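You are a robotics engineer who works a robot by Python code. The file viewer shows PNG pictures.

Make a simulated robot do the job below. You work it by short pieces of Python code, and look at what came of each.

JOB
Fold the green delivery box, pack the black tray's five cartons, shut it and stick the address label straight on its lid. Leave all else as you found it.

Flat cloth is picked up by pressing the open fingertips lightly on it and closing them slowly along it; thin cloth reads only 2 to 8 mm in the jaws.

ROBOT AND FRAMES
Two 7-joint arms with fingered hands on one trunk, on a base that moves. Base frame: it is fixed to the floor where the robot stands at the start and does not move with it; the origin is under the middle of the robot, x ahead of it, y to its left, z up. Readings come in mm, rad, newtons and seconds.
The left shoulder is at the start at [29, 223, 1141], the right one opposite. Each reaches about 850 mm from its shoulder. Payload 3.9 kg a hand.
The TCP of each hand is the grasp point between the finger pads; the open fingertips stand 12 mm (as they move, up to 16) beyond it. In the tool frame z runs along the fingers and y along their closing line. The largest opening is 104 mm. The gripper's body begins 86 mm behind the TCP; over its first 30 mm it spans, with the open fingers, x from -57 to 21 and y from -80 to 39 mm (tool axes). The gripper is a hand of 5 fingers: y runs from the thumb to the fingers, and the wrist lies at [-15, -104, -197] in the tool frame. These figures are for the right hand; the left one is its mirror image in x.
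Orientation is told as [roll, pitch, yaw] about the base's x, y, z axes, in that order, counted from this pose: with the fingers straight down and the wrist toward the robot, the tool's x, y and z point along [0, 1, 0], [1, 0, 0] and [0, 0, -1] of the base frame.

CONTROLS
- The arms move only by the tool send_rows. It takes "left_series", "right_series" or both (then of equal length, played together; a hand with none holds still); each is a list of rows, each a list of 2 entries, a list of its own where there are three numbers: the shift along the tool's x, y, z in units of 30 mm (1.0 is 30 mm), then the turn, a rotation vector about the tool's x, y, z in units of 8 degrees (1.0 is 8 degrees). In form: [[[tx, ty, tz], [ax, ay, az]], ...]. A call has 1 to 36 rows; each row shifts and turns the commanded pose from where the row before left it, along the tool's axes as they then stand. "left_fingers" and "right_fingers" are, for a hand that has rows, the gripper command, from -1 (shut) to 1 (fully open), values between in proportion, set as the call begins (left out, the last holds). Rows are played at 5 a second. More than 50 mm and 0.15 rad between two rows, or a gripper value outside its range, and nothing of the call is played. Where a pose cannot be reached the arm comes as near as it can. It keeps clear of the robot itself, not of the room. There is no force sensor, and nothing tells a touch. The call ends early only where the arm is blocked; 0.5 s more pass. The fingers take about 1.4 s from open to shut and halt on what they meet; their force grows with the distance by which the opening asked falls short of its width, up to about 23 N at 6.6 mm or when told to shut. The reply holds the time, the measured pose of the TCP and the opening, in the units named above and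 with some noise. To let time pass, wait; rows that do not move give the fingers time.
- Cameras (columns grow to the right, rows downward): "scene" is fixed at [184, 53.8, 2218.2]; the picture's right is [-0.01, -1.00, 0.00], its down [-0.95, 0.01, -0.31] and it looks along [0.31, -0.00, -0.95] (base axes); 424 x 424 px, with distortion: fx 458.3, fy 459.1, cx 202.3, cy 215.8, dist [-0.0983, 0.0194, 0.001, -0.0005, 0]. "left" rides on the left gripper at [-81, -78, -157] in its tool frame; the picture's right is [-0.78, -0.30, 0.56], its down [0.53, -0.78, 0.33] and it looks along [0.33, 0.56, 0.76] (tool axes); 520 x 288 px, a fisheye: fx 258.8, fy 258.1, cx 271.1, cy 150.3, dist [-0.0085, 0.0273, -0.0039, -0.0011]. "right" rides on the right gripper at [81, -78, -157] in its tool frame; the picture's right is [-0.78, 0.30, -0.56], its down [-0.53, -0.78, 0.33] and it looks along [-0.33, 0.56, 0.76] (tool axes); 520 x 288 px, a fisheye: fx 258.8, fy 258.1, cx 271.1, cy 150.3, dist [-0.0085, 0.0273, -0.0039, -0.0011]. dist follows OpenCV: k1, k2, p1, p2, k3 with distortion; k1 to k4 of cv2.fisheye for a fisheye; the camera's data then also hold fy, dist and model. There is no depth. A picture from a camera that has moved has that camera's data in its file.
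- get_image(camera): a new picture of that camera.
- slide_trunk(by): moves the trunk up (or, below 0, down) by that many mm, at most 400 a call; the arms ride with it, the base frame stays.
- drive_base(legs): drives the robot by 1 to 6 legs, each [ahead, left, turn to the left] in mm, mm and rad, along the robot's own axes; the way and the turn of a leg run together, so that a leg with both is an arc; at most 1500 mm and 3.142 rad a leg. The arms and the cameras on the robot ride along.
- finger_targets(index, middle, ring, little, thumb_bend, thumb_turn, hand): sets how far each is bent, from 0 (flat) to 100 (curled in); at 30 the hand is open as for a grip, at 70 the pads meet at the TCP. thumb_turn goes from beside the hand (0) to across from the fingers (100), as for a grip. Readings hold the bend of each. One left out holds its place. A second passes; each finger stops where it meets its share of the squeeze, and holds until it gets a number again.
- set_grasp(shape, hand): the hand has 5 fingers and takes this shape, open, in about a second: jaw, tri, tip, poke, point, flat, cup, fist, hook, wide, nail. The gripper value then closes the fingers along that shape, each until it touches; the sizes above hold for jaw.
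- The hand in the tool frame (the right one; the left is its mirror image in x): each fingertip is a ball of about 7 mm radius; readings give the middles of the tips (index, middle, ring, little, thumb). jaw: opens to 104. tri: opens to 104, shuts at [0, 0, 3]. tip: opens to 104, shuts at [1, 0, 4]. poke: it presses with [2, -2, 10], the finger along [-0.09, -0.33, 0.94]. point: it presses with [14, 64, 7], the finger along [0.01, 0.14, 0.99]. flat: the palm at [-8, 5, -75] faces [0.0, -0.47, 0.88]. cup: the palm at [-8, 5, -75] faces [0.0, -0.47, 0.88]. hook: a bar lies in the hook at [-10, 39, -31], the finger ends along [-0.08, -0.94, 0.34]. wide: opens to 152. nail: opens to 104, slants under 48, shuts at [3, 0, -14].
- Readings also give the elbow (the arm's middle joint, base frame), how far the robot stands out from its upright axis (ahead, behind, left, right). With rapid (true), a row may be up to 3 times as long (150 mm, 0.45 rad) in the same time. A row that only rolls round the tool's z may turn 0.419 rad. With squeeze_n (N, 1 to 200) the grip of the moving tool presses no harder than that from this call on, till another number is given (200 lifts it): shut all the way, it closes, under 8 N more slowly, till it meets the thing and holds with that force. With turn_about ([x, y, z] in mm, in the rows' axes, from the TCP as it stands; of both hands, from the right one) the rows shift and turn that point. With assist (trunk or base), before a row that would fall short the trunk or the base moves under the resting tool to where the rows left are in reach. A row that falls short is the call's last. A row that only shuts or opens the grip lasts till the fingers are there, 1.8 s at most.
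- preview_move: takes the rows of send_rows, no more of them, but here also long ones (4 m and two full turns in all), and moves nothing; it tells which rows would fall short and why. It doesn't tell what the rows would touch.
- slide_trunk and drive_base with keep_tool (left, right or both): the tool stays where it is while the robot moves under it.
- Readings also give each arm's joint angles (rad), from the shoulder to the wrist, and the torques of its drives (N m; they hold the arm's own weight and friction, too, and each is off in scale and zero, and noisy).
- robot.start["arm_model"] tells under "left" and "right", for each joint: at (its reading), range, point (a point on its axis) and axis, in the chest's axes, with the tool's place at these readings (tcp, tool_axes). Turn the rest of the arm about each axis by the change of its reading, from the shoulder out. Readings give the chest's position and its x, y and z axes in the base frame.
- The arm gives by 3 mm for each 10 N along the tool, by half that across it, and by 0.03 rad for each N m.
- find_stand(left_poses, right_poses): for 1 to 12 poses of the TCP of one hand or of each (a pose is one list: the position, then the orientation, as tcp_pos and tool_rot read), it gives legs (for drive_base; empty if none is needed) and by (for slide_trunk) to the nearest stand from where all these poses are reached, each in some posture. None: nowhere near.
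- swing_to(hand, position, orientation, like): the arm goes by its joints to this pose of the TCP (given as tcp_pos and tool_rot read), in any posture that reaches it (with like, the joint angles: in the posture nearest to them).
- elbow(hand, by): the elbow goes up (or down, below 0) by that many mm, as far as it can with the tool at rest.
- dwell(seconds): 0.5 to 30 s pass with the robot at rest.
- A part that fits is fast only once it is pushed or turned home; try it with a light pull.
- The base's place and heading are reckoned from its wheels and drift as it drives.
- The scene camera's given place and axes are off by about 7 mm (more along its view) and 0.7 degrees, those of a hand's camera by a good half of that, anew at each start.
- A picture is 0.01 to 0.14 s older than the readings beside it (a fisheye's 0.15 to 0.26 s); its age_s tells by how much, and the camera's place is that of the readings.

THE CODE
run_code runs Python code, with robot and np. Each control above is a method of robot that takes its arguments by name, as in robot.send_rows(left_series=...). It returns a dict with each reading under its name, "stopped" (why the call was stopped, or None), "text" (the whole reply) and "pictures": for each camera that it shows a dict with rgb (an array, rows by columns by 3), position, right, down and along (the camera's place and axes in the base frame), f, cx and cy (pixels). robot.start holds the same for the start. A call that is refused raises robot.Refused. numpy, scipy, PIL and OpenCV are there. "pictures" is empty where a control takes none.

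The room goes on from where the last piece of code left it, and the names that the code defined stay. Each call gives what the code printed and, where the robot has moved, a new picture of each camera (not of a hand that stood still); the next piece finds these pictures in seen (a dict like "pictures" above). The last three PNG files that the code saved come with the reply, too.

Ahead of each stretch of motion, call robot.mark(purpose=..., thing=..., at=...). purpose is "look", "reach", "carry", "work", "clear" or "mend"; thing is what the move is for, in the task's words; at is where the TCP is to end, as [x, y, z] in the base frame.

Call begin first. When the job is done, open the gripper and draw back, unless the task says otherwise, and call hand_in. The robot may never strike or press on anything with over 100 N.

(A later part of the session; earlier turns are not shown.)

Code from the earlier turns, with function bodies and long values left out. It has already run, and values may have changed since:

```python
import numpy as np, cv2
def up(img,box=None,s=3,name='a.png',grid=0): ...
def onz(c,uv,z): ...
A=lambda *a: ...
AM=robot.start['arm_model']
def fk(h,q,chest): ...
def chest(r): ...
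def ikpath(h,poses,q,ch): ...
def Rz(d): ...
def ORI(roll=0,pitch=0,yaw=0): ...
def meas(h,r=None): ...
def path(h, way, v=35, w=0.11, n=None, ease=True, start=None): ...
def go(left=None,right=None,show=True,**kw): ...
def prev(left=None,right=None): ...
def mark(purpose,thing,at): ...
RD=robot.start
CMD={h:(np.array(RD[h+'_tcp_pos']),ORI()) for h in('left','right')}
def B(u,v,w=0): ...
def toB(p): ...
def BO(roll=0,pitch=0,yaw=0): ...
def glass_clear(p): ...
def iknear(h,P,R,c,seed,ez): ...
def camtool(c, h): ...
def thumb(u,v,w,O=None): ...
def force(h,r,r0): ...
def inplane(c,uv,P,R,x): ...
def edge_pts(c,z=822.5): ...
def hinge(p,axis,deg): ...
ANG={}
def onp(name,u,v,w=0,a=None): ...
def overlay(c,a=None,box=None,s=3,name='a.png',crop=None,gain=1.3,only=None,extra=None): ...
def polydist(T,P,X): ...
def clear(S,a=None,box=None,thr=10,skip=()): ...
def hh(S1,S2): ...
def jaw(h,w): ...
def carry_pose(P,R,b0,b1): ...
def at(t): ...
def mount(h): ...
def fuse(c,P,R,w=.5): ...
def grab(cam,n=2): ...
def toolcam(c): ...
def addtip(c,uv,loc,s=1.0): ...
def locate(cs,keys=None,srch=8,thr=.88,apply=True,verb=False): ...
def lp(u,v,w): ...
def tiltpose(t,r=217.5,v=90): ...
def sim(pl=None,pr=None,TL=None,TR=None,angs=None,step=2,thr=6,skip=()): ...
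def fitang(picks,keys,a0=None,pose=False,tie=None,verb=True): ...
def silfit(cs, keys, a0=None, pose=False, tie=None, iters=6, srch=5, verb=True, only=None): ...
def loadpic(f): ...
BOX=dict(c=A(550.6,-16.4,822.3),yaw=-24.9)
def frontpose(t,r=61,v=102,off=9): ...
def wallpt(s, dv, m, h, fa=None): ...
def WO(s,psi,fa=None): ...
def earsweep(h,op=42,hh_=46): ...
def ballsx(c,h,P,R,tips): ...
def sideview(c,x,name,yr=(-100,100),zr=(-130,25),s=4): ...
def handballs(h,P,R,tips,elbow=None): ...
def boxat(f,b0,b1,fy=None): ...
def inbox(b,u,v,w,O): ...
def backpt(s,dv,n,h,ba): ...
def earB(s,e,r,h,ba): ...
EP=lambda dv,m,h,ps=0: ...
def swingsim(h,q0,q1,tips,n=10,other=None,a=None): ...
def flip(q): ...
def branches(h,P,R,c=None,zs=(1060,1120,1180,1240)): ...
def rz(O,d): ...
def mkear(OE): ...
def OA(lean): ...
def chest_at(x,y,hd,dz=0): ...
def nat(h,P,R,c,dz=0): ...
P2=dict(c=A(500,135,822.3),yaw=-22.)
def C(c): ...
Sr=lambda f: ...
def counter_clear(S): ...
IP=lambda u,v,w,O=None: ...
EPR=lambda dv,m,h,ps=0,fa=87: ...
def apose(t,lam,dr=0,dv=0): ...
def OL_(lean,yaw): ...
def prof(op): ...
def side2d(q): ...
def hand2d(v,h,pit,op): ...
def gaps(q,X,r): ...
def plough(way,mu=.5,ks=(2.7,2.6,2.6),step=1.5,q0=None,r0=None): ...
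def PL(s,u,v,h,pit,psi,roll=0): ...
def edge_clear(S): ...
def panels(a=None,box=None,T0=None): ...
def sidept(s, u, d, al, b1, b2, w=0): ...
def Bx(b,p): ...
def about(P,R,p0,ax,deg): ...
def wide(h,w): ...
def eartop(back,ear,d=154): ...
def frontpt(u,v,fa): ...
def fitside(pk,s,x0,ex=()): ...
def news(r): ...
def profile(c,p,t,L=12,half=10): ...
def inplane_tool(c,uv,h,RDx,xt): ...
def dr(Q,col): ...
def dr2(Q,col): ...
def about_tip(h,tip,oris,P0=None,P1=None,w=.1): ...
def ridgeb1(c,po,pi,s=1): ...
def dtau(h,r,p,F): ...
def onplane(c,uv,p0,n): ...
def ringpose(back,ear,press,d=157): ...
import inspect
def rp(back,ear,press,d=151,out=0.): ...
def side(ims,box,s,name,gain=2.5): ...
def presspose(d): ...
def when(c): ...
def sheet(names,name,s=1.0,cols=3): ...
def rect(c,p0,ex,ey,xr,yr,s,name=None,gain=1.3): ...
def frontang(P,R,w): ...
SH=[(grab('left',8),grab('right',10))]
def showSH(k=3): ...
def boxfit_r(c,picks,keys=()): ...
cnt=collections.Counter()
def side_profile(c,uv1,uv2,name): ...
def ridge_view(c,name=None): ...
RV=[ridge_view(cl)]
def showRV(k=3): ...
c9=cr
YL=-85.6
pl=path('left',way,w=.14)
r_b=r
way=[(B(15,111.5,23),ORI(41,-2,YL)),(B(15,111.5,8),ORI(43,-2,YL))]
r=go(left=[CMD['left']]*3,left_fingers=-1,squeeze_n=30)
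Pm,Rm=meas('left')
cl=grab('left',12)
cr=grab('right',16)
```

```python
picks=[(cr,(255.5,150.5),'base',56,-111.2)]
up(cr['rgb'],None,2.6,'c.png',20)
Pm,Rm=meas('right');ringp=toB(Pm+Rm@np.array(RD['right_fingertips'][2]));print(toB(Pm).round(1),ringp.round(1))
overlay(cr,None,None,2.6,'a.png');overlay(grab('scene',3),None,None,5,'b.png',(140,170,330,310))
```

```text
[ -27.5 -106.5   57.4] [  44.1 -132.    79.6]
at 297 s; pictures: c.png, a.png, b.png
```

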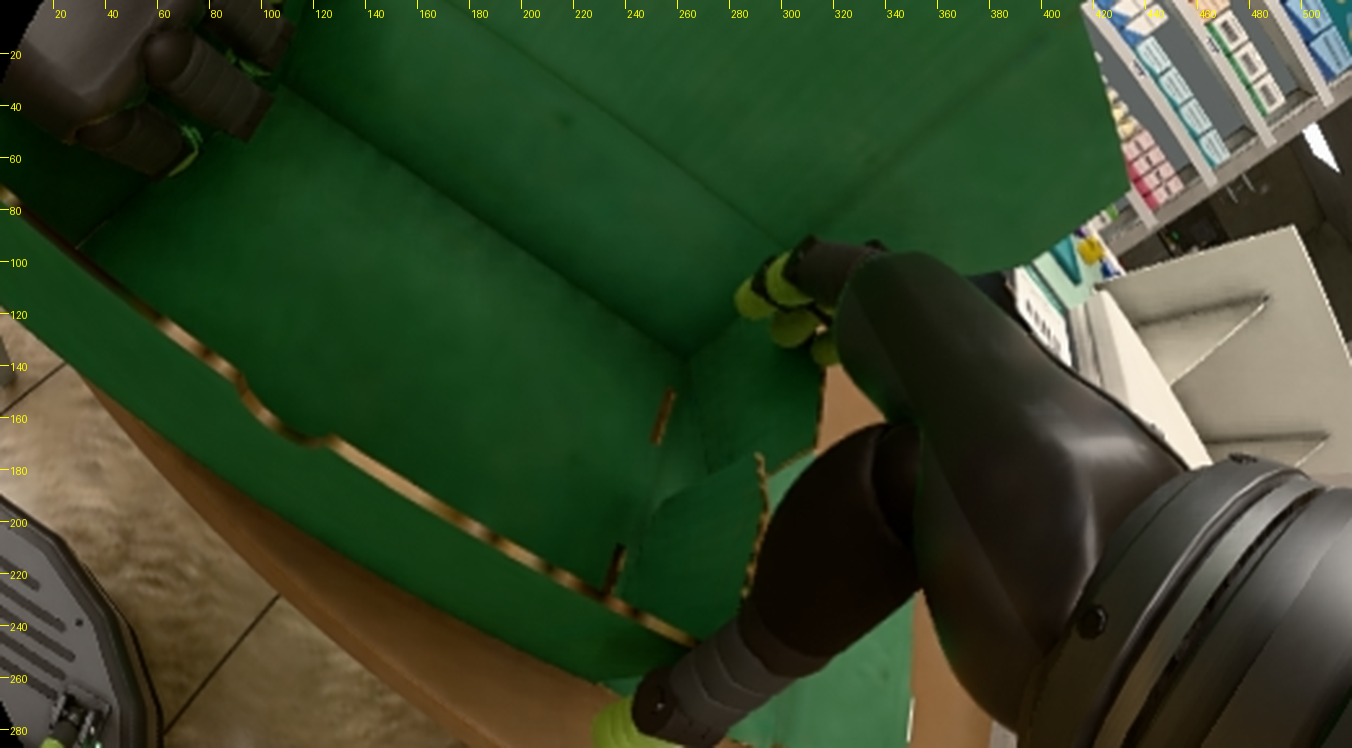

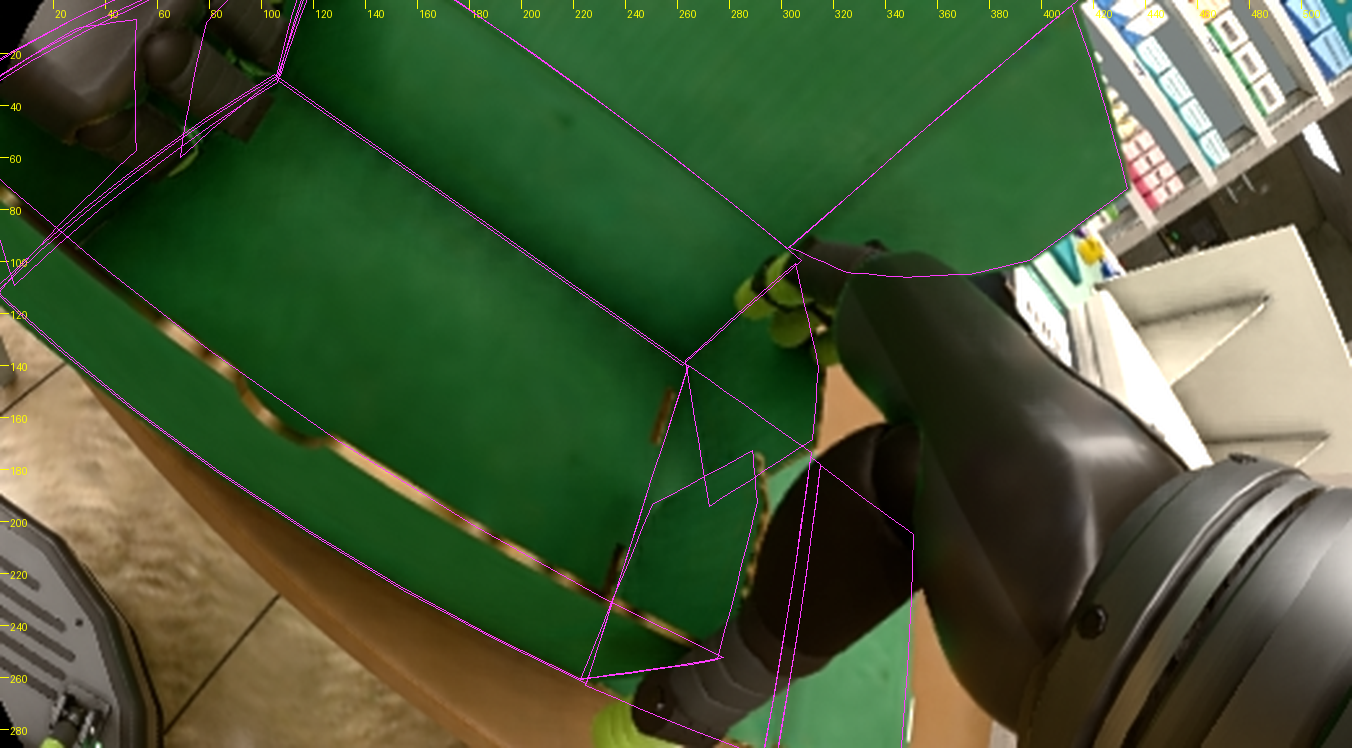

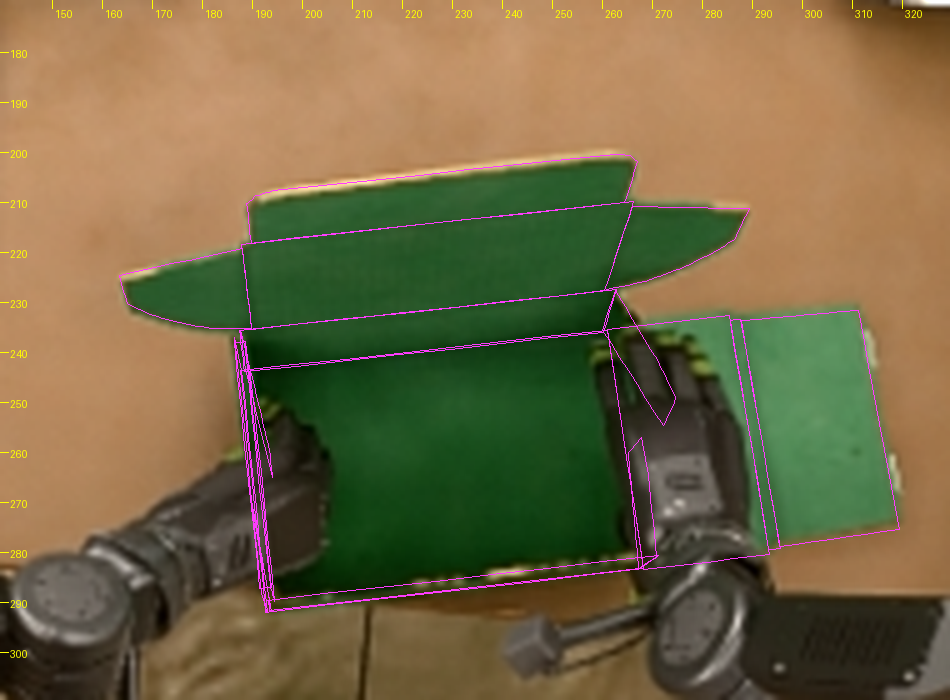

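```python
O_=BO(0,-9,0);ringl=np.array(wide('right',132)[2])
def ringat(u,v,h): return (B(u,v,h)-O_@ringl,O_)
arc=[ringat(81.5-du-41.4*np.sin(np.radians(t)),-114.5-41.4*np.cos(np.radians(t)),h) for t,du,h in[(72,3,74.5),(85,4,74),(100,4,74.5)]]
arc.append(ringat(37,-108,100))
pr=path('right',arc,n=7)
Pm,Rm=meas('left')
pl=[CMD['left']]*4+path('left',[(B(13,111,24),ORI(41,-2,YL)),(B(13,111.5,34),ORI(40,-2,YL))],n=3)
mark('work','green delivery box',arc[-1][0])
r=go(left=pl,right=pr,left_fingers=2*30/104-1,squeeze_n=20)
cl=grab('left',12);cr=grab('right',16);RV.append(ridge_view(cl));SH.append((cl,cr))
showRV(2);overlay(cr,dict(earBR=85),None,2.6,'b.png');up(cl['rgb'],None,2.6,'c.png',20)
```

```text
t 298.4 stopped None
left tcp [473.4  95.4 856.6] rpy [ 41.8  -1.9 -86.4] err [-4.5 -0.1  0.3] [ 0.2 -1.8 -0.7] w 30.7 elbow [363.0, 492.0, 1071.7]
   q [0.967, 0.042, -1.876, 1.728, -0.016, -0.899, 0.337] tau [12.61, -3.24, 5.73, 4.55, -0.85, 0.35, -0.04] bend [59.0, 59.0, 58.0, 58.0, 58.0, 100.0]
   tips [[-6.2, 22.0, 3.7], [10.9, 22.3, 3.9], [27.9, 22.9, -0.1], [42.2, 25.1, -12.4], [-0.7, -23.9, 3.1]]
right tcp [448.2 -99.9 903.1] rpy [-0.1 -8.9  5.6] err [-0.9 -0.   0.8] [-0.1  0.1 -0.1] w 131.2 elbow [283.0, -287.3, 1337.9]
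   q [-0.438, 1.871, -0.724, 2.384, 2.611, 0.843, -0.88] tau [4.36, 11.43, 3.67, 1.97, -0.42, 0.64, 0.05] bend [22.0, 22.0, 21.0, 13.0, 0.0, 100.0]
   tips [[5.7, 73.8, -5.9], [-10.5, 72.7, -5.6], [-29.1, 73.0, -8.9], [-42.4, 68.8, -27.6], [-0.1, -73.8, -6.7]]
at 298 s; pictures: scene, right, left, a.png, b.png, c.png
```

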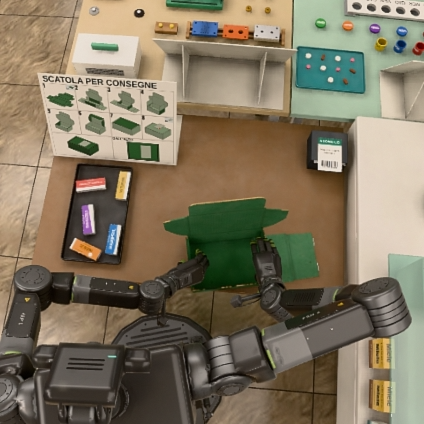

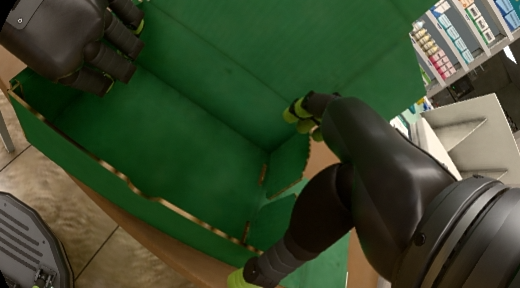

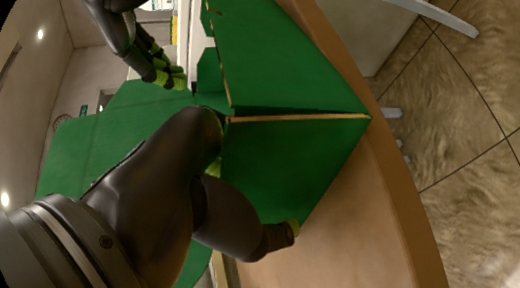

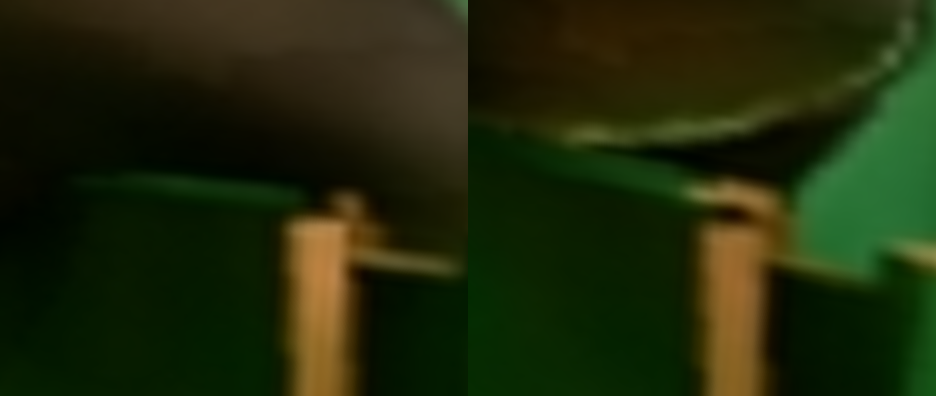

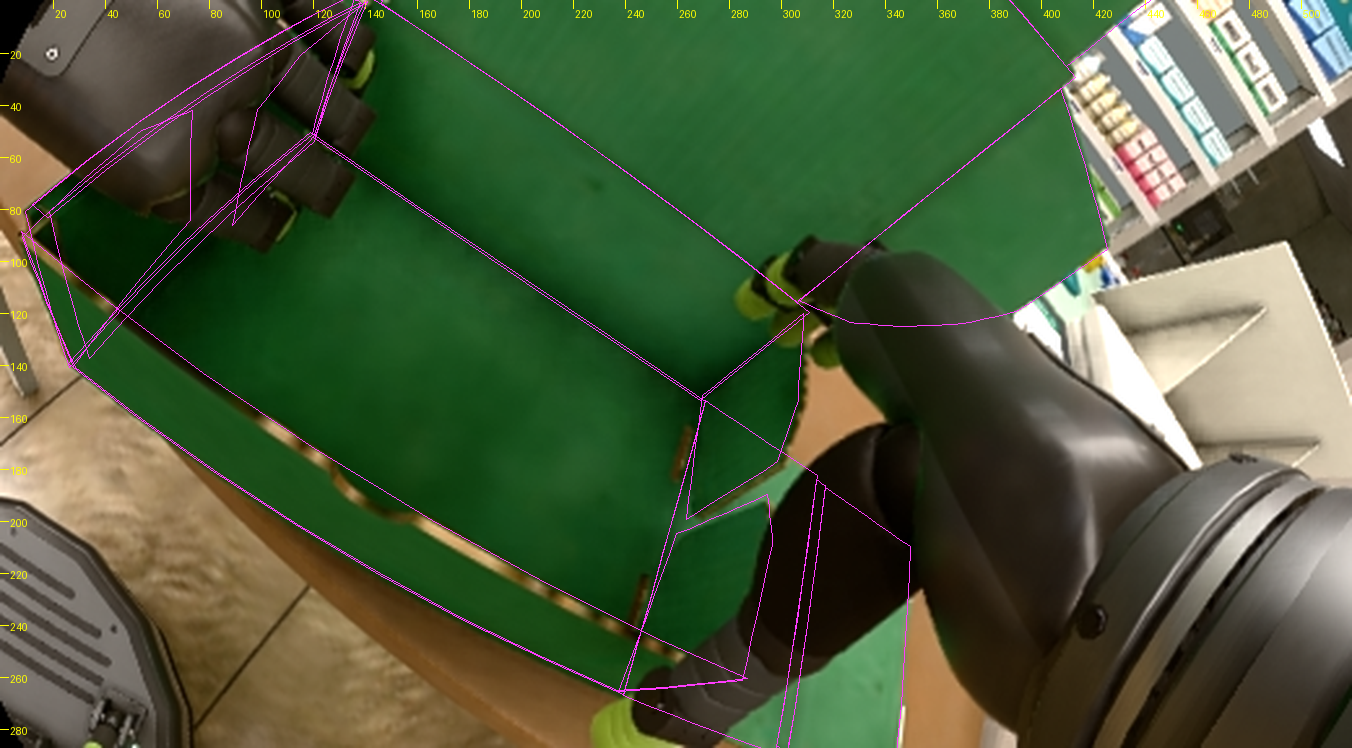

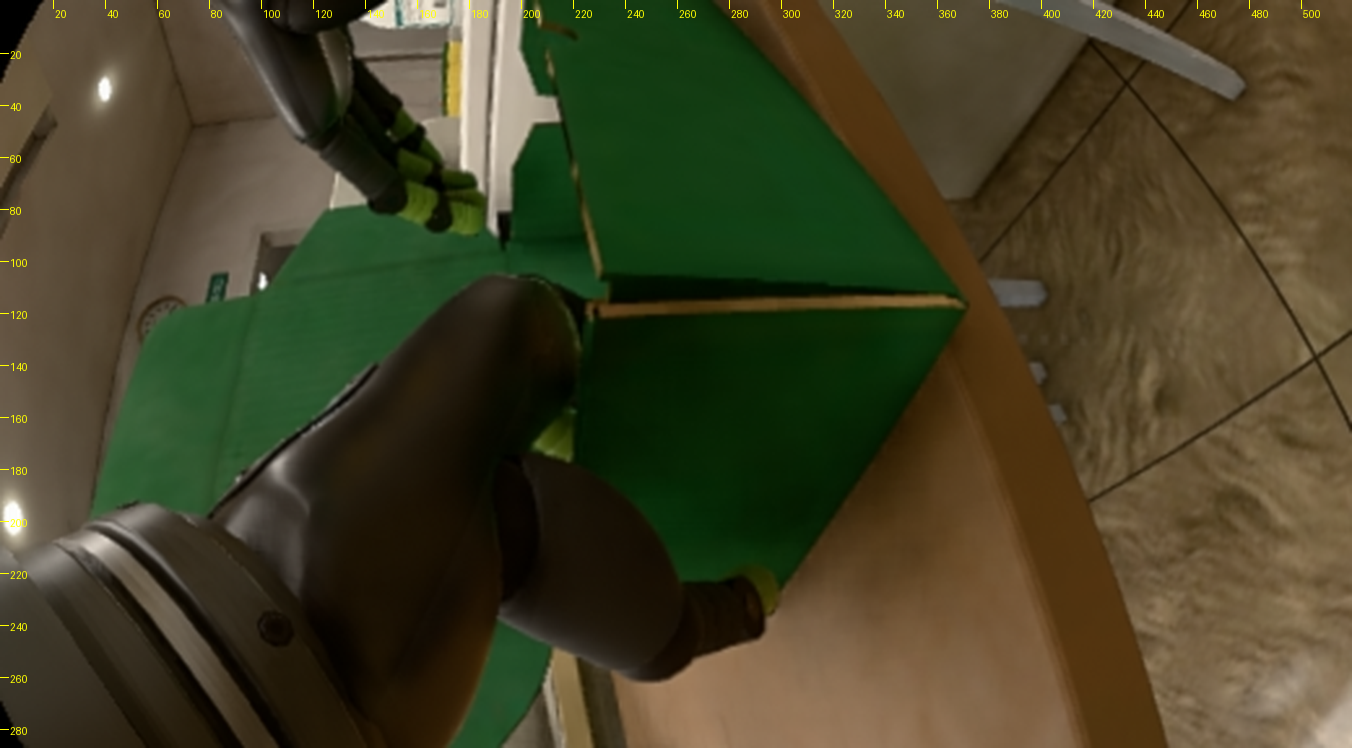

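```python
ANG.update(back=85,front=84,earBR=83,earFR=87,outL=90)
BOX_now=dict(c=BOX['c'].copy(),yaw=BOX['yaw'])
print(P2)
P,R=PL(-1,-98,330,-79,-28,100);print(toB(P).round(1),np.allclose(R,BO(0,-28,100)),(Rz(BOX['yaw']).T@R).round(2))
P,R=PL(1,-98,330,-79,-28,100);print(toB(P).round(1),np.allclose(R,BO(0,-28,-100)))
WAY=[(-98,330,-79,-28,100),(-98,297,-78,-28,100),(-90,284,-32,-28,100),(-70,266,22,-28,100),(-50,236,60,-28,98),(-16,224,80,-28,94),(-14,203,98,-28,92),(-14,174,110,-30,90),(-14,144,112,-32,90),(-14,118,102,-33,90),(-14,100,86,-32,90),(-14,92.5,70,-29,90),(-14,89,57,-11,90),(-14,102,50,2,90),(-10,110,18,-2,90)]
def check(cx,cy,yaw,way=WAY,verb=True):
    BOX.update(c=A(cx,cy,822.3),yaw=yaw)
    ch=chest(RD);q=np.array(RD['right_joint angles'])
    try:
        for w in way:
            P,R=PL(-1,*w)
            S=handballs('right',P,R,jaw('right',62))
            print(w,P.round(0),'wrist',(P+R@A(-15,-104,-197)).round(0),'ctr',counter_clear(S),'edge',edge_clear(S))
    finally: BOX.update(BOX_now)
check(500,135,-20)
print(RD['right_joint angles'])
BOX.update(c=A(500,135,822.3),yaw=-20)
for w in(WAY[0],WAY[5],WAY[9],WAY[-1]): print(w);branches('right',*PL(-1,*w))
BOX.update(BOX_now)
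```

```text
{'c': array([500. , 135. , 822.3]), 'yaw': -22.0}
[ -98. -330.  -79.] True [[-0.98 -0.15 -0.08]
 [-0.17  0.87  0.46]
 [ 0.    0.47 -0.88]]
[-98. 330. -79.] True
(-98, 330, -79, -28, 100) [ 295. -142.  743.] wrist [ 278. -326.  868.] ctr (-12, 'wrist') edge (26, 'palm')
(-98, 297, -78, -28, 100) [ 306. -111.  744.] wrist [ 289. -295.  869.] ctr (20, 'wrist') edge (19, 'palm')
(-90, 284, -32, -28, 100) [ 318. -101.  790.] wrist [ 301. -285.  915.] ctr (31, 'wrist') edge (11, 'littleT')
(-70, 266, 22, -28, 100) [343. -91. 844.] wrist [ 326. -275.  969.] ctr (53, 'wrist') edge (33, 'thumbT')
(-50, 236, 60, -28, 98) [372. -70. 882.] wrist [ 349. -253. 1007.] ctr (93, 'wrist') edge (37, 'thumbT')
(-16, 224, 80, -28, 94) [408. -70. 902.] wrist [ 372. -251. 1027.] ctr (98, 'wrist') edge (54, 'thumbT')
(-14, 203, 98, -28, 92) [417. -51. 920.] wrist [ 375. -231. 1045.] ctr (119, 'wrist') edge (72, 'thumbT')
(-14, 174, 110, -30, 90) [427. -24. 932.] wrist [ 377. -206. 1051.] ctr (144, 'wrist') edge (83, 'thumbT')
(-14, 144, 112, -32, 90) [438.   4. 934.] wrist [ 386. -182. 1046.] ctr (169, 'wrist') edge (84, 'thumbT')
(-14, 118, 102, -33, 90) [446.  29. 924.] wrist [ 394. -159. 1033.] ctr (191, 'wrist') edge (73, 'thumbT')
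(-14, 100, 86, -32, 90) [453.  46. 908.] wrist [ 401. -140. 1020.] ctr (203, 'wrist') edge (58, 'thumbT')
(-14, 92.5, 70, -29, 90) [455.  53. 892.] wrist [ 406. -127. 1014.] ctr (214, 'wrist') edge (43, 'thumbT')
(-14, 89, 57, -11, 90) [456.  56. 879.] wrist [ 423.  -80. 1053.] ctr (273, 'wrist') edge (42, 'thumbT')
(-14, 102, 50, 2, 90) [452.  44. 872.] wrist [ 433.  -52. 1073.] ctr (302, 'wrist') edge (39, 'middleT')
(-10, 110, 18, -2, 90) [453.  35. 840.] wrist [ 429.  -74. 1034.] ctr (272, 'wrist') edge (9, 'thumbT')
[-0.438, 1.871, -0.724, 2.384, 2.611, 0.843, -0.88]
(-98, 330, -79, -28, 100)
     1060 [-0.69  0.68  0.33  1.26  2.08 -1.48 -2.25] [  69. -219. 1060.] 155
     1060 [-0.69  0.68  0.33  1.26 -1.06  1.48  0.89] [  69. -218. 1060.] 155
     1120 [-0.74  1.   -0.1   1.25  2.59 -1.23 -2.49] [ 117. -274. 1120.] 106
     1120 [-0.74  1.   -0.1   1.26 -0.55  1.23  0.65] [ 117. -274. 1120.] 106
     1180 [ 0.46  1.3  -2.04  1.26  0.46  1.2   0.04] [ 265. -285. 1169.] 127
(-16, 224, 80, -28, 94)
(-14, 118, 102, -33, 90)
     1060 [-0.59  0.75  0.31  2.04  1.97 -0.96 -1.37] [ 100. -230. 1060.] 147
     1060 [-0.59  0.75  0.31  2.04 -1.18  0.96  1.77] [ 100. -230. 1060.] 147
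     1120 [-0.7   1.    0.21  2.04  2.24 -0.73 -1.56] [ 128. -276. 1120.] 106
     1180 [-0.8   1.25  0.13  2.04  2.67 -0.55 -1.91] [ 171. -302. 1180.] 112
(-10, 110, 18, -2, 90)
     1060 [-0.3   0.89 -0.12  2.07  1.21 -0.99 -0.73] [ 177. -241. 1060.] 144
     1060 [-0.3   0.89 -0.12  2.07 -1.93  0.98  2.41] [ 177. -241. 1060.] 144
     1120 [-0.17  1.14 -0.4   2.07  1.28 -0.72 -0.61] [ 219. -276. 1120.] 115
     1120 [-0.17  1.14 -0.41  2.07 -1.86  0.72  2.53] [ 219. -276. 1120.] 115
     1180 [ 0.35  1.33 -1.07  2.07  1.31 -0.46 -0.48] [ 270. -287. 1180.] 132
     1180 [ 0.35  1.33 -1.08  2.07 -1.84  0.46  2.66] [ 270. -287. 1180.] 132
     1240 [ 1.46  1.29 -2.34  2.07  1.15 -0.18 -0.16] [ 330. -273. 1240.] 187
     1240 [ 1.38  1.31 -2.24  2.07 -1.93  0.2   2.9 ] [ 323. -276. 1234.] 180
at 298 s; pictures: none, as the robot has not moved
```

```python
cs=grab('scene',6)
up(cs['rgb'],(55,155,145,275),9,'a.png',10)
for uv in[(120.5,264.5),(132.5,167),(62,260.5),(76.5,164)]:
    print(uv,np.ravel(onz(C(cs),uv,845)).round(0))
for cy,yaw,cx in[(152,-20,500),(155,-22,505),(155,-18,492)]:
    BOX.update(c=A(cx,cy,822.3),yaw=yaw)
    pts={k:B(*v).round(0)[:2] for k,v in dict(FL=(-78,119),BL=(78,119),FR=(-78,-119),tipF=(-71,-283),tipB=(71,-283),thumb=(18,145),midtip=(-30,-283)).items()}
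    print(cx,cy,yaw,pts,'overhang',round(391.6+.109*pts['tipF'][1]-pts['tipF'][0]),round(391.6+.109*pts['FR'][1]-pts['FR'][0]),round(391.6+.109*pts['midtip'][1]-pts['midtip'][0]))
    BOX.update(BOX_now)
    check(cx,cy,yaw,[(-98,322,-79,-28,100),(-98,297,-78,-28,100),(-90,284,-32,-28,100),(-94,276,-5,-28,100)])
```

```text
(120.5, 264.5) [471. 313. 845.]
(132.5, 167) [796. 287. 845.]
(62, 260.5) [485. 496. 845.]
(76.5, 164) [810. 475. 845.]
500 152 -20 {'FL': array([467., 291.]), 'BL': array([614., 237.]), 'FR': array([386.,  67.]), 'tipF': array([336., -90.]), 'tipB': array([ 470., -138.]), 'thumb': array([567., 282.]), 'midtip': array([ 375., -104.])} overhang 46 13 5
(-98, 322, -79, -28, 100) [ 298. -117.  743.] wrist [ 281. -301.  868.] ctr (13, 'wrist') edge (26, 'palm')
(-98, 297, -78, -28, 100) [306. -94. 744.] wrist [ 289. -278.  869.] ctr (37, 'wrist') edge (20, 'palm')
(-90, 284, -32, -28, 100) [318. -84. 790.] wrist [ 301. -268.  915.] ctr (48, 'wrist') edge (12, 'littleT')
(-94, 276, -5, -28, 100) [317. -75. 817.] wrist [ 300. -259.  942.] ctr (58, 'wrist') edge (29, 'littleT')
505 155 -22 {'FL': array([477., 295.]), 'BL': array([622., 236.]), 'FR': array([388.,  74.]), 'tipF': array([333., -81.]), 'tipB': array([ 465., -134.]), 'thumb': array([576., 283.]), 'midtip': array([371., -96.])} overhang 50 12 10
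(-98, 322, -79, -28, 100) [ 294. -107.  743.] wrist [ 270. -290.  868.] ctr (22, 'wrist') edge (32, 'palm')
(-98, 297, -78, -28, 100) [303. -84. 744.] wrist [ 279. -267.  869.] ctr (46, 'wrist') edge (26, 'little1')
(-90, 284, -32, -28, 100) [315. -75. 790.] wrist [ 292. -258.  915.] ctr (57, 'wrist') edge (16, 'littleT')
(-94, 276, -5, -28, 100) [314. -66. 817.] wrist [ 291. -249.  942.] ctr (67, 'wrist') edge (31, 'littleT')
492 155 -18 {'FL': array([455., 292.]), 'BL': array([603., 244.]), 'FR': array([381.,  66.]), 'tipF': array([337., -92.]), 'tipB': array([ 472., -136.]), 'thumb': array([554., 287.]), 'midtip': array([ 376., -105.])} overhang 45 18 4
(-98, 322, -79, -28, 100) [ 299. -121.  743.] wrist [ 288. -306.  868.] ctr (9, 'wrist') edge (23, 'palm')
(-98, 297, -78, -28, 100) [307. -97. 744.] wrist [ 296. -282.  869.] ctr (34, 'wrist') edge (19, 'palm')
(-90, 284, -32, -28, 100) [319. -87. 790.] wrist [ 308. -272.  915.] ctr (45, 'wrist') edge (12, 'littleT')
(-94, 276, -5, -28, 100) [317. -78. 817.] wrist [ 307. -263.  942.] ctr (55, 'wrist') edge (29, 'littleT')
(way, mu=0.5, ks=(2.7, 2.6, 2.6), step=1.5, q0=None, r0=None)
at 298 s; pictures: a.png
```

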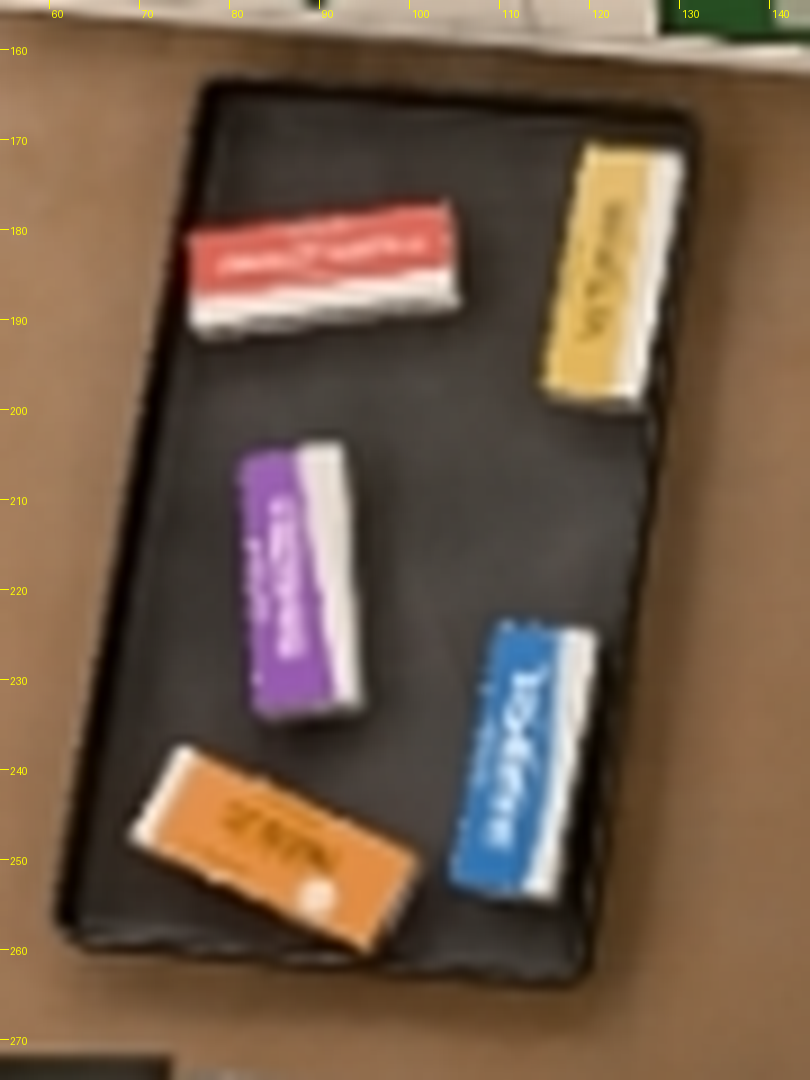

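```python
P2=dict(c=A(505,150,822.3),yaw=-22.0)
def inb(box,u,v,h,roll,pit,yaw):
    return (box['c']+Rz(box['yaw'])@A(u,v,h),ORI(roll,pit,yaw+box['yaw']))
gl=(13,111,23.5,41,-2,-91.7)
pl1=path('left',[inb(BOX_now,*gl)],n=3)
Pr,Rr_=CMD['right'];upR=(A(405,-112,965),Rr_)
pr1=path('right',[(Pr+A(-8,0,35),Rr_),upR],n=3)
def lerpbox(b0,b1,f): return dict(c=b0['c']+(b1['c']-b0['c'])*f,yaw=b0['yaw']+(b1['yaw']-b0['yaw'])*f)
ease=lambda t:t*t*(3-2*t)
N=11;pl2=[inb(lerpbox(BOX_now,P2,ease((i+1)/N)),*gl) for i in range(N)]
prev(left=pl1+pl2)
ch=chest(RD)
print(np.round(ikpath('left',pl1+pl2,RD['left_joint angles'],ch)[-1][0],2))
q0=ikpath('right',pr1,RD['right_joint angles'],ch)[-1][0]
BOX.update(P2);stage=PL(-1,-98,325,55,-28,100);branches('right',*stage);BOX.update(BOX_now)
q1=iknear('right',*stage,ch,[-.74,1.1,0,1.7,2.5,-.9,-2.3],1150);print(q0.round(2),q1)
```

```text
14 rows: every row is in reach
left fingertips at the last pose, as now bent (base frame): [[547.0, 229.0, 841.0], [558.0, 224.0, 853.0], [566.0, 220.0, 867.0], [568.0, 217.0, 886.0], [569.0, 269.0, 845.0]]
[ 1.36  0.35 -2.17  1.53  0.12  0.12  0.21]
[-0.18  2.13 -1.13  2.48  2.24  0.78 -0.5 ] (array([-1.05192   ,  0.65049639,  0.67977951,  1.81414288,  2.16574432,
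       -1.40262325, -1.92095307]), np.float64(0.16012038143242918))
at 298 s; pictures: scene
```

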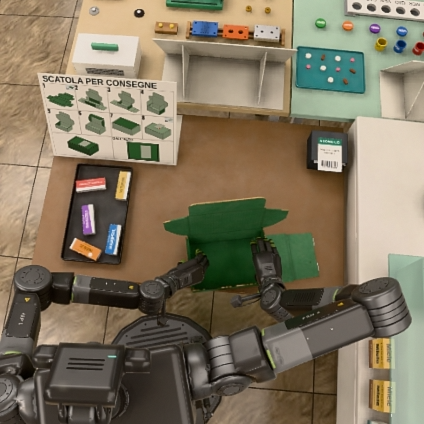

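```python
from scipy.optimize import least_squares
LO,HI=np.array(AM['right']['range']).T
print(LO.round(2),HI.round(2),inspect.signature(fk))
f=fk('right',q0,ch);print(type(f),len(f),[np.shape(x) for x in f])
def allsol(h,P,R,ch,n=60,seed=0):
    rng=np.random.default_rng(seed);lo,hi=np.array(AM[h]['range']).T;out=[]
    from scipy.spatial.transform import Rotation as Rot_
    def res(q):
        f=fk(h,q,ch);return np.r_[(f[0]-P)/100,Rot_.from_matrix(f[1]@R.T).as_rotvec()]
    for i in range(n):
        s=least_squares(res,rng.uniform(lo+.1,hi-.1),bounds=(lo+.02,hi-.02),max_nfev=60)
        if np.linalg.norm(s.fun)<2e-3: out.append(s.x)
    return out
BOX.update(P2)
for w in[(-98,325,55,-28,100),(-98,322,-79,-28,100),(-70,266,22,-28,100),(-16,224,80,-28,94)]:
    sol=allsol('right',*PL(-1,*w),ch,50)
    print(w)
    rows_=[]
    for q in sol:
        f=fk('right',q,ch);e=f[2][3] if np.ndim(f[2])==2 else f[2]
        rows_.append((q[2],q.round(2),np.round(e),round(float(np.minimum(q-LO,HI-q).min()),2)))
    for x in sorted(rows_,key=lambda x:x[0])[::3]: print('   ',x[1:],round(float(glass_clear(x[2]))))
BOX.update(BOX_now)
```

```text
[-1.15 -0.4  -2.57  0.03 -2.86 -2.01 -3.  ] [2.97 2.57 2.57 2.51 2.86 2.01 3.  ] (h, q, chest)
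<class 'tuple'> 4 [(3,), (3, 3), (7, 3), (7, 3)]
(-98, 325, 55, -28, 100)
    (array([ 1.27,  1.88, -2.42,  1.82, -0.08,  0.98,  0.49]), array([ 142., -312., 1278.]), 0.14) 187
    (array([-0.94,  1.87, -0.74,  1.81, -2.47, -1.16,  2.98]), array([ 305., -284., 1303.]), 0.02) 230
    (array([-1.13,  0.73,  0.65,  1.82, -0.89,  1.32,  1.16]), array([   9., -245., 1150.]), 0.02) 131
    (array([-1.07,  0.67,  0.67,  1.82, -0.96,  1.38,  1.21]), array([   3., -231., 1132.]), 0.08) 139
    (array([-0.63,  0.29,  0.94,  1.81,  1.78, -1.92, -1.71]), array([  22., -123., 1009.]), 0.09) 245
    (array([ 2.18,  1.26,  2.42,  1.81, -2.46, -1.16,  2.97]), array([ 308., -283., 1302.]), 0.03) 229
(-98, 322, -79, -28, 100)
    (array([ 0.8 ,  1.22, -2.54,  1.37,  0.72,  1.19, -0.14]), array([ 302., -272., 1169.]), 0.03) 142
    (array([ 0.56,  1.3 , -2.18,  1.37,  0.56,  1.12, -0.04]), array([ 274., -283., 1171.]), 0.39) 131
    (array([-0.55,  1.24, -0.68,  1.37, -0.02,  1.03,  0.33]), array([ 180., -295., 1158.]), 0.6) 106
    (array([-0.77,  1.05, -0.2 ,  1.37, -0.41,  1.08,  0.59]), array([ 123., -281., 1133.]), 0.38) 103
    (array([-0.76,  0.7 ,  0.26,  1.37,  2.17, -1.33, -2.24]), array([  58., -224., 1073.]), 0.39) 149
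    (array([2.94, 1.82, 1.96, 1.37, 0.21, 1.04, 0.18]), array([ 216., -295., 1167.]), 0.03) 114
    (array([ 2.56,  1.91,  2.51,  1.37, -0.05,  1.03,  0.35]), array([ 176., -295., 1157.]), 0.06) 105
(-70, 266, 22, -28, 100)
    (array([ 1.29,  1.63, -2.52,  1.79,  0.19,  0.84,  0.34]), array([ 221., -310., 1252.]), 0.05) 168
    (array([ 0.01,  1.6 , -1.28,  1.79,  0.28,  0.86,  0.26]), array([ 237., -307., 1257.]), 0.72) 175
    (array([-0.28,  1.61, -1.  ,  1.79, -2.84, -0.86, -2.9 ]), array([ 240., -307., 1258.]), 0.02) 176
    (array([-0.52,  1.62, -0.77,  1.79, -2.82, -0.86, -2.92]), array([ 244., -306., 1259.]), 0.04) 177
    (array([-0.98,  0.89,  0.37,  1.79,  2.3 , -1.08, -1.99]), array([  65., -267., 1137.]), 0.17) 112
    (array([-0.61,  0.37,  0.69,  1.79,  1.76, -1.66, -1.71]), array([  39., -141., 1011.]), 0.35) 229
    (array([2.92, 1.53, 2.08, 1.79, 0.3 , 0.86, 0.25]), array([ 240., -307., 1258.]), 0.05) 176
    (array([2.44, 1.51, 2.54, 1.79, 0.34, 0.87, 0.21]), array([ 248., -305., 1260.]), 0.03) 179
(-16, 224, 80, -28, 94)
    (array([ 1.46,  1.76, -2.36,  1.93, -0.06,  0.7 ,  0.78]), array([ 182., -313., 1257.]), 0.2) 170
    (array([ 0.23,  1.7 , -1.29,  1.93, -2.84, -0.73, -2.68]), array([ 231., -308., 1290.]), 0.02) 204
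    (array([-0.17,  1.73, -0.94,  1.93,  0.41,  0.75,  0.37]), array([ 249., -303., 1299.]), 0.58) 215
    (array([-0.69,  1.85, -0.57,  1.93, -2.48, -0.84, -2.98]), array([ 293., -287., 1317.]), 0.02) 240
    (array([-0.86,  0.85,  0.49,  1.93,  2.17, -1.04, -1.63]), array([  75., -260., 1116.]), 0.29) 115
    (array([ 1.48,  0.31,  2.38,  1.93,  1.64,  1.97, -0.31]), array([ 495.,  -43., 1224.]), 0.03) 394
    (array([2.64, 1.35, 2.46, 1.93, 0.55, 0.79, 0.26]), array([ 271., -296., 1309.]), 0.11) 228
at 298 s; pictures: none, as the robot has not moved
```

```python
Pr,Rr_=CMD['right']
wayR=[(Pr+A(-10,-4,40),Rr_),(A(375,-125,950),ORI(0,-16,30)),stage]
pr=path('right',wayR,n=14)+[stage]*2
pl=pl1+[pl1[-1]]*2+pl2
boxes=[BOX_now]*5+[lerpbox(BOX_now,P2,ease((i+1)/N)) for i in range(N)]
prev(left=pl,right=pr)
qs=ikpath('right',pr,RD['right_joint angles'],ch)
for i in range(0,16,1):
    BOX.update(boxes[i]);P,R=pr[i];e=fk('right',qs[i][0],ch)[2][3]
    S=handballs('right',P,R,wide('right',132) if i<3 else jaw('right',90),e)
    print(i,P.round(0),qs[i][0].round(1),clear(S,thr=25),counter_clear(S))
BOX.update(BOX_now)
```

```text
17 rows: every row is in reach
left fingertips at the last pose, as now bent (base frame): [[547.0, 229.0, 841.0], [558.0, 224.0, 853.0], [566.0, 220.0, 867.0], [568.0, 217.0, 886.0], [569.0, 269.0, 845.0]]
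right fingertips at the last pose, as now bent (base frame): [[299.0, -53.0, 918.0], [316.0, -56.0, 917.0], [332.0, -62.0, 920.0], [344.0, -77.0, 935.0], [278.0, -182.0, 850.0]]
0 [ 444. -102.  930.] [-0.4  2.  -0.8  2.4  2.6  0.8 -0.8]  (194, 'fore')
1 [ 437. -105.  943.] [-0.3  2.  -0.9  2.5  2.5  0.8 -0.7]  (202, 'fore')
2 [ 427. -109.  946.] [-0.3  2.1 -1.   2.5  2.4  0.8 -0.7]  (197, 'fore')
3 [ 412. -115.  948.] [-0.3  2.1 -1.1  2.5  2.2  0.8 -0.5]  (178, 'wrist')
4 [ 396. -121.  949.] [-0.3  2.1 -1.2  2.4  1.9  0.9 -0.4]  (152, 'wrist')
5 [ 379. -125.  950.] [-0.3  2.1 -1.2  2.3  1.6  0.9 -0.3]  (127, 'wrist')
6 [ 365. -125.  949.] [-0.4  2.1 -1.3  2.3  1.4  1.  -0.3]  (109, 'wrist')
7 [ 351. -125.  945.] [-0.4  2.1 -1.3  2.2  1.3  1.  -0.3]  (93, 'wrist')
8 [ 339. -124.  939.] [-0.4  2.1 -1.3  2.2  1.2  1.1 -0.2]  (78, 'wrist')
9 [ 327. -124.  930.] [-0.5  2.  -1.2  2.1  1.   1.1 -0.2]  (66, 'wrist')
10 [ 318. -122.  920.] [-0.5  2.  -1.2  2.   0.9  1.1 -0.2]  (56, 'wrist')
11 [ 310. -121.  909.] [-0.5  1.9 -1.1  2.   0.8  1.1 -0.2]  (49, 'wrist')
12 [ 303. -119.  898.] [-0.5  1.9 -1.1  1.9  0.7  1.1 -0.1]  (45, 'wrist')
13 [ 297. -117.  888.] [-0.6  1.8 -1.   1.9  0.6  1.1 -0.1]  (42, 'wrist')
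14 [ 292. -115.  877.] [-0.6  1.8 -1.   1.8  0.5  1.1 -0. ]  (41, 'wrist')
15 [ 292. -115.  877.] [-0.6  1.8 -1.   1.8  0.5  1.1 -0. ]  (41, 'wrist')
at 298 s; pictures: scene
```

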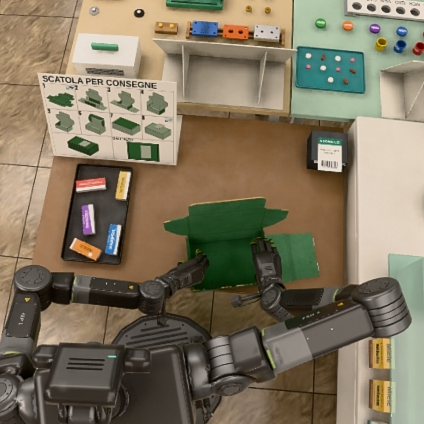

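```python
mark('carry','green delivery box',pl[-1][0])
r=go(left=pl,right=pr,left_fingers=-1,right_fingers=2*62/152-1,squeeze_n=16)
BOX.update(P2)
cl=grab('left',6);cr=grab('right',6);cs=grab('scene',4)
overlay(cr,None,None,2.6,'a.png');overlay(cs,None,None,5,'b.png',(100,170,290,330));overlay(cl,None,None,2.6,'c.png')
```

```text
t 302.1 stopped None
left tcp [556.8 248.6 848.4] rpy [  42.1   -1.1 -114.2] err [-1.8  0.6  2.6] [ 0.4 -1.3 -0.5] w 3.1 elbow [376.1, 610.2, 1189.1]
   q [1.361, 0.363, -2.162, 1.555, 0.122, 0.103, 0.175] tau [16.43, 0.43, 4.19, 1.34, 0.03, 0.13, 0.09] bend [70.0, 71.0, 71.0, 71.0, 65.0, 100.0]
   tips [[-6.3, 4.6, 3.5], [10.9, 5.0, 3.7], [27.4, 5.0, 0.4], [42.7, 4.3, -12.1], [-0.9, -14.2, 3.5]]
right tcp [ 291.  -114.4  877.7] rpy [  0.1 -27.9  78.1] err [-1.4  0.2  0.4] [-0.1  0.1  0.1] w 62.6 elbow [263.6, -297.9, 1308.0]
   q [-0.452, 1.78, -1.087, 1.824, 0.487, 1.065, -0.01] tau [2.38, 13.8, 1.03, 0.83, 0.07, 1.02, 0.07] bend [46.0, 46.0, 46.0, 46.0, 45.0, 99.0]
   tips [[5.9, 38.1, 3.4], [-11.4, 38.3, 4.3], [-26.9, 38.4, 0.4], [-41.8, 40.0, -11.6], [0.3, -38.3, 3.5]]
at 302 s; pictures: scene, right, left, a.png, b.png, c.png
```

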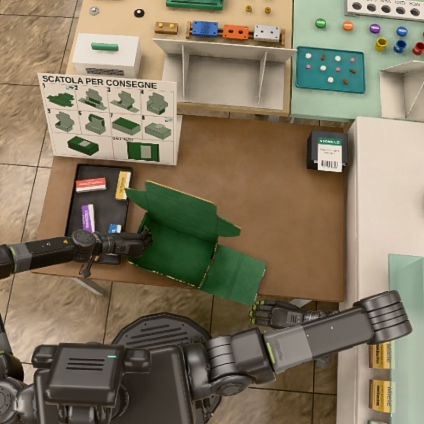

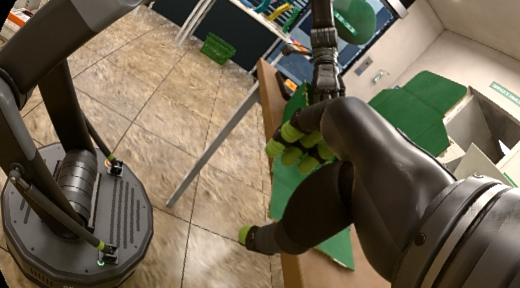

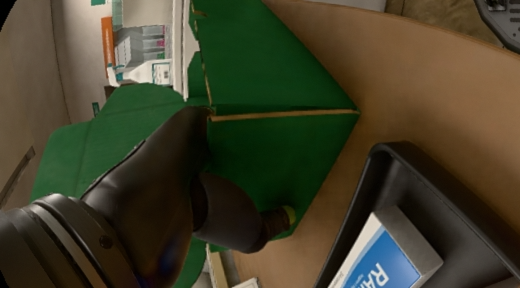

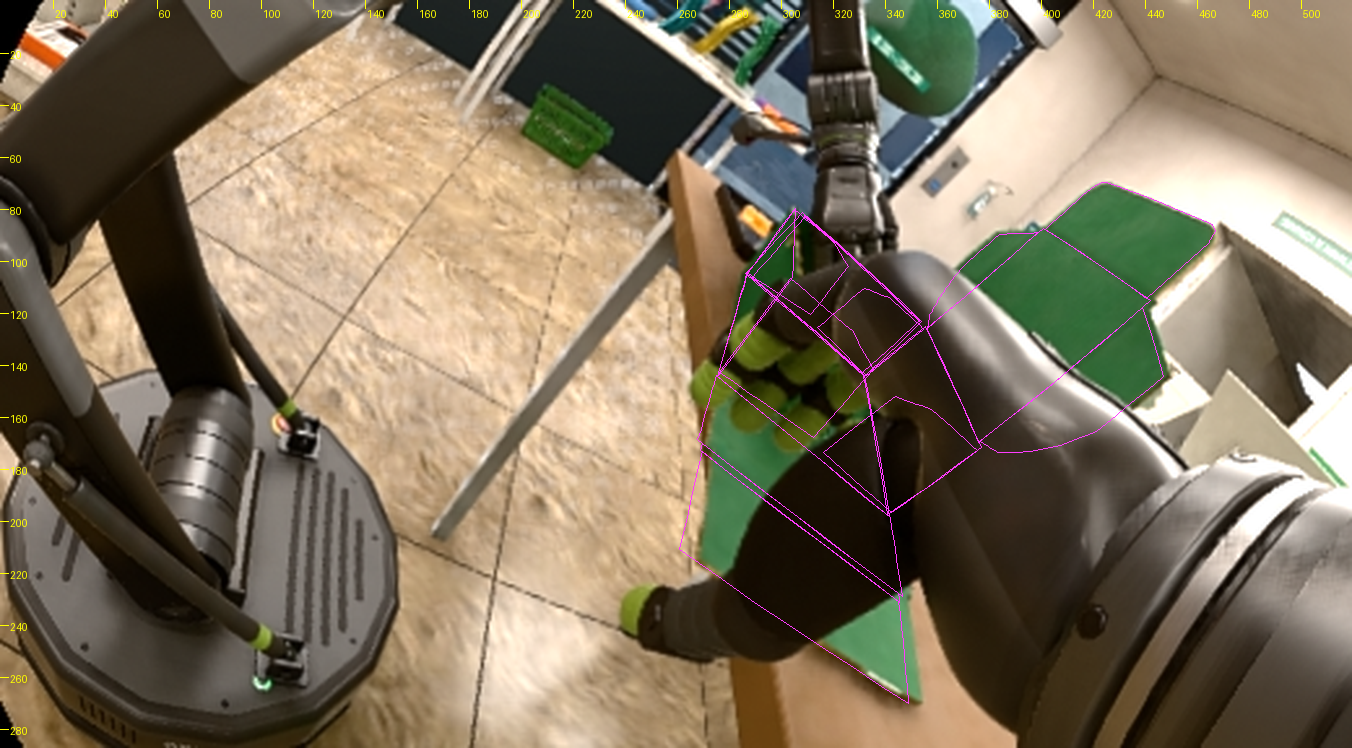

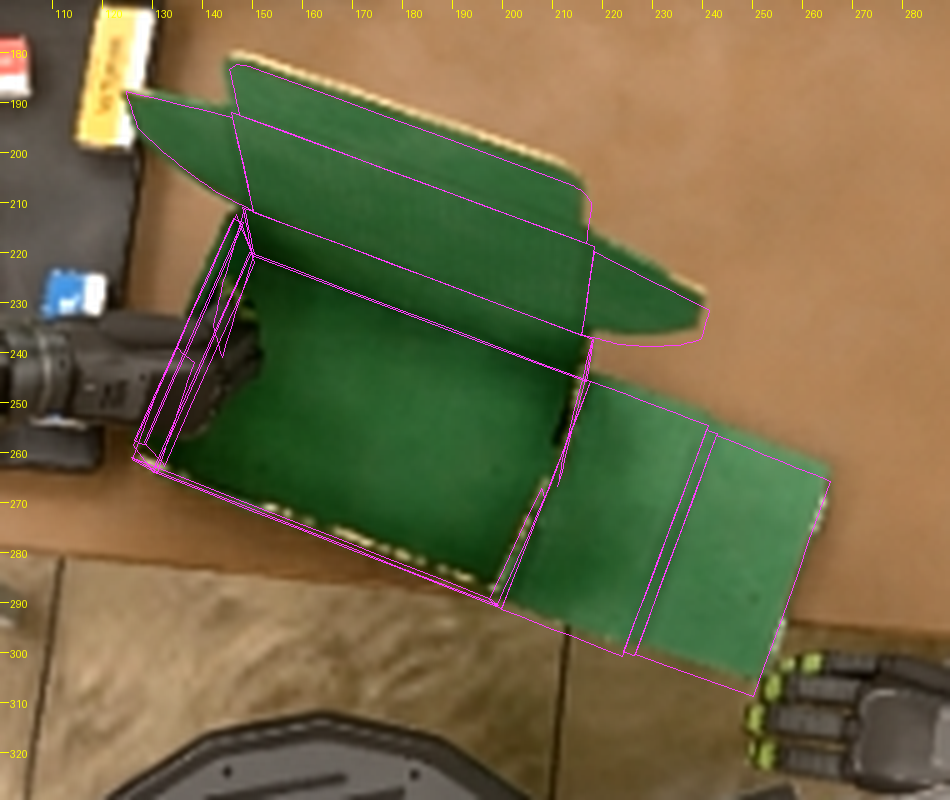

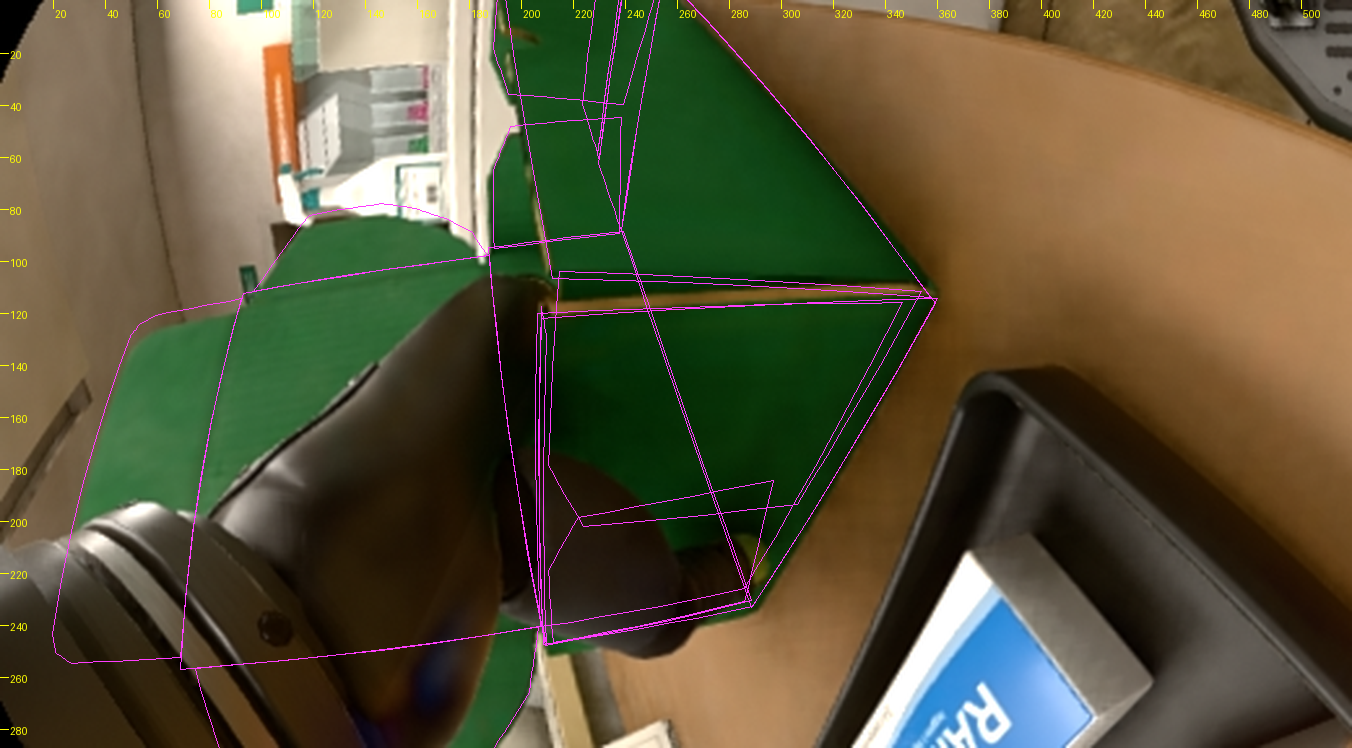

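```python
up(cr['rgb'],(255,195,365,285),9,'a.png',10)
picks=[(cs,(265.6,263.6),'inR',71,-279),(cs,(250.3,305.8),'inR',-71,-279),(cs,(124.3,187.5),'flapL',271,176),(cs,(241,227.5),'flapR',271,-176),(cl,(359,112),'base',-76.5,117),(cl,(288,234),'base',76.5,117),
(cr,(268,215),'inR',-71,-279),(cr,(353.5,270),'inR',71,-279),(cl,(210,104),'front',-154,114.5)]
res=fitang(picks,['back','front','tipL'],pose=True);print(res[1])
overlay(cr,res[0],res[1],2.6,'b.png');overlay(cs,res[0],res[1],5,'c.png',(100,170,290,330))
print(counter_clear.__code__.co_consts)
```

```text
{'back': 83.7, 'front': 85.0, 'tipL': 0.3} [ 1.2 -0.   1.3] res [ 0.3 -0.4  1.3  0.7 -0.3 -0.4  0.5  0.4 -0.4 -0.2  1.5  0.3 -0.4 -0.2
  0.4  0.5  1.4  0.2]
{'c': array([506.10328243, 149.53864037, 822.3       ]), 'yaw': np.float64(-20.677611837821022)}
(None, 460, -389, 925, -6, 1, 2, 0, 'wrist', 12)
at 302 s; pictures: a.png, b.png, c.png
```

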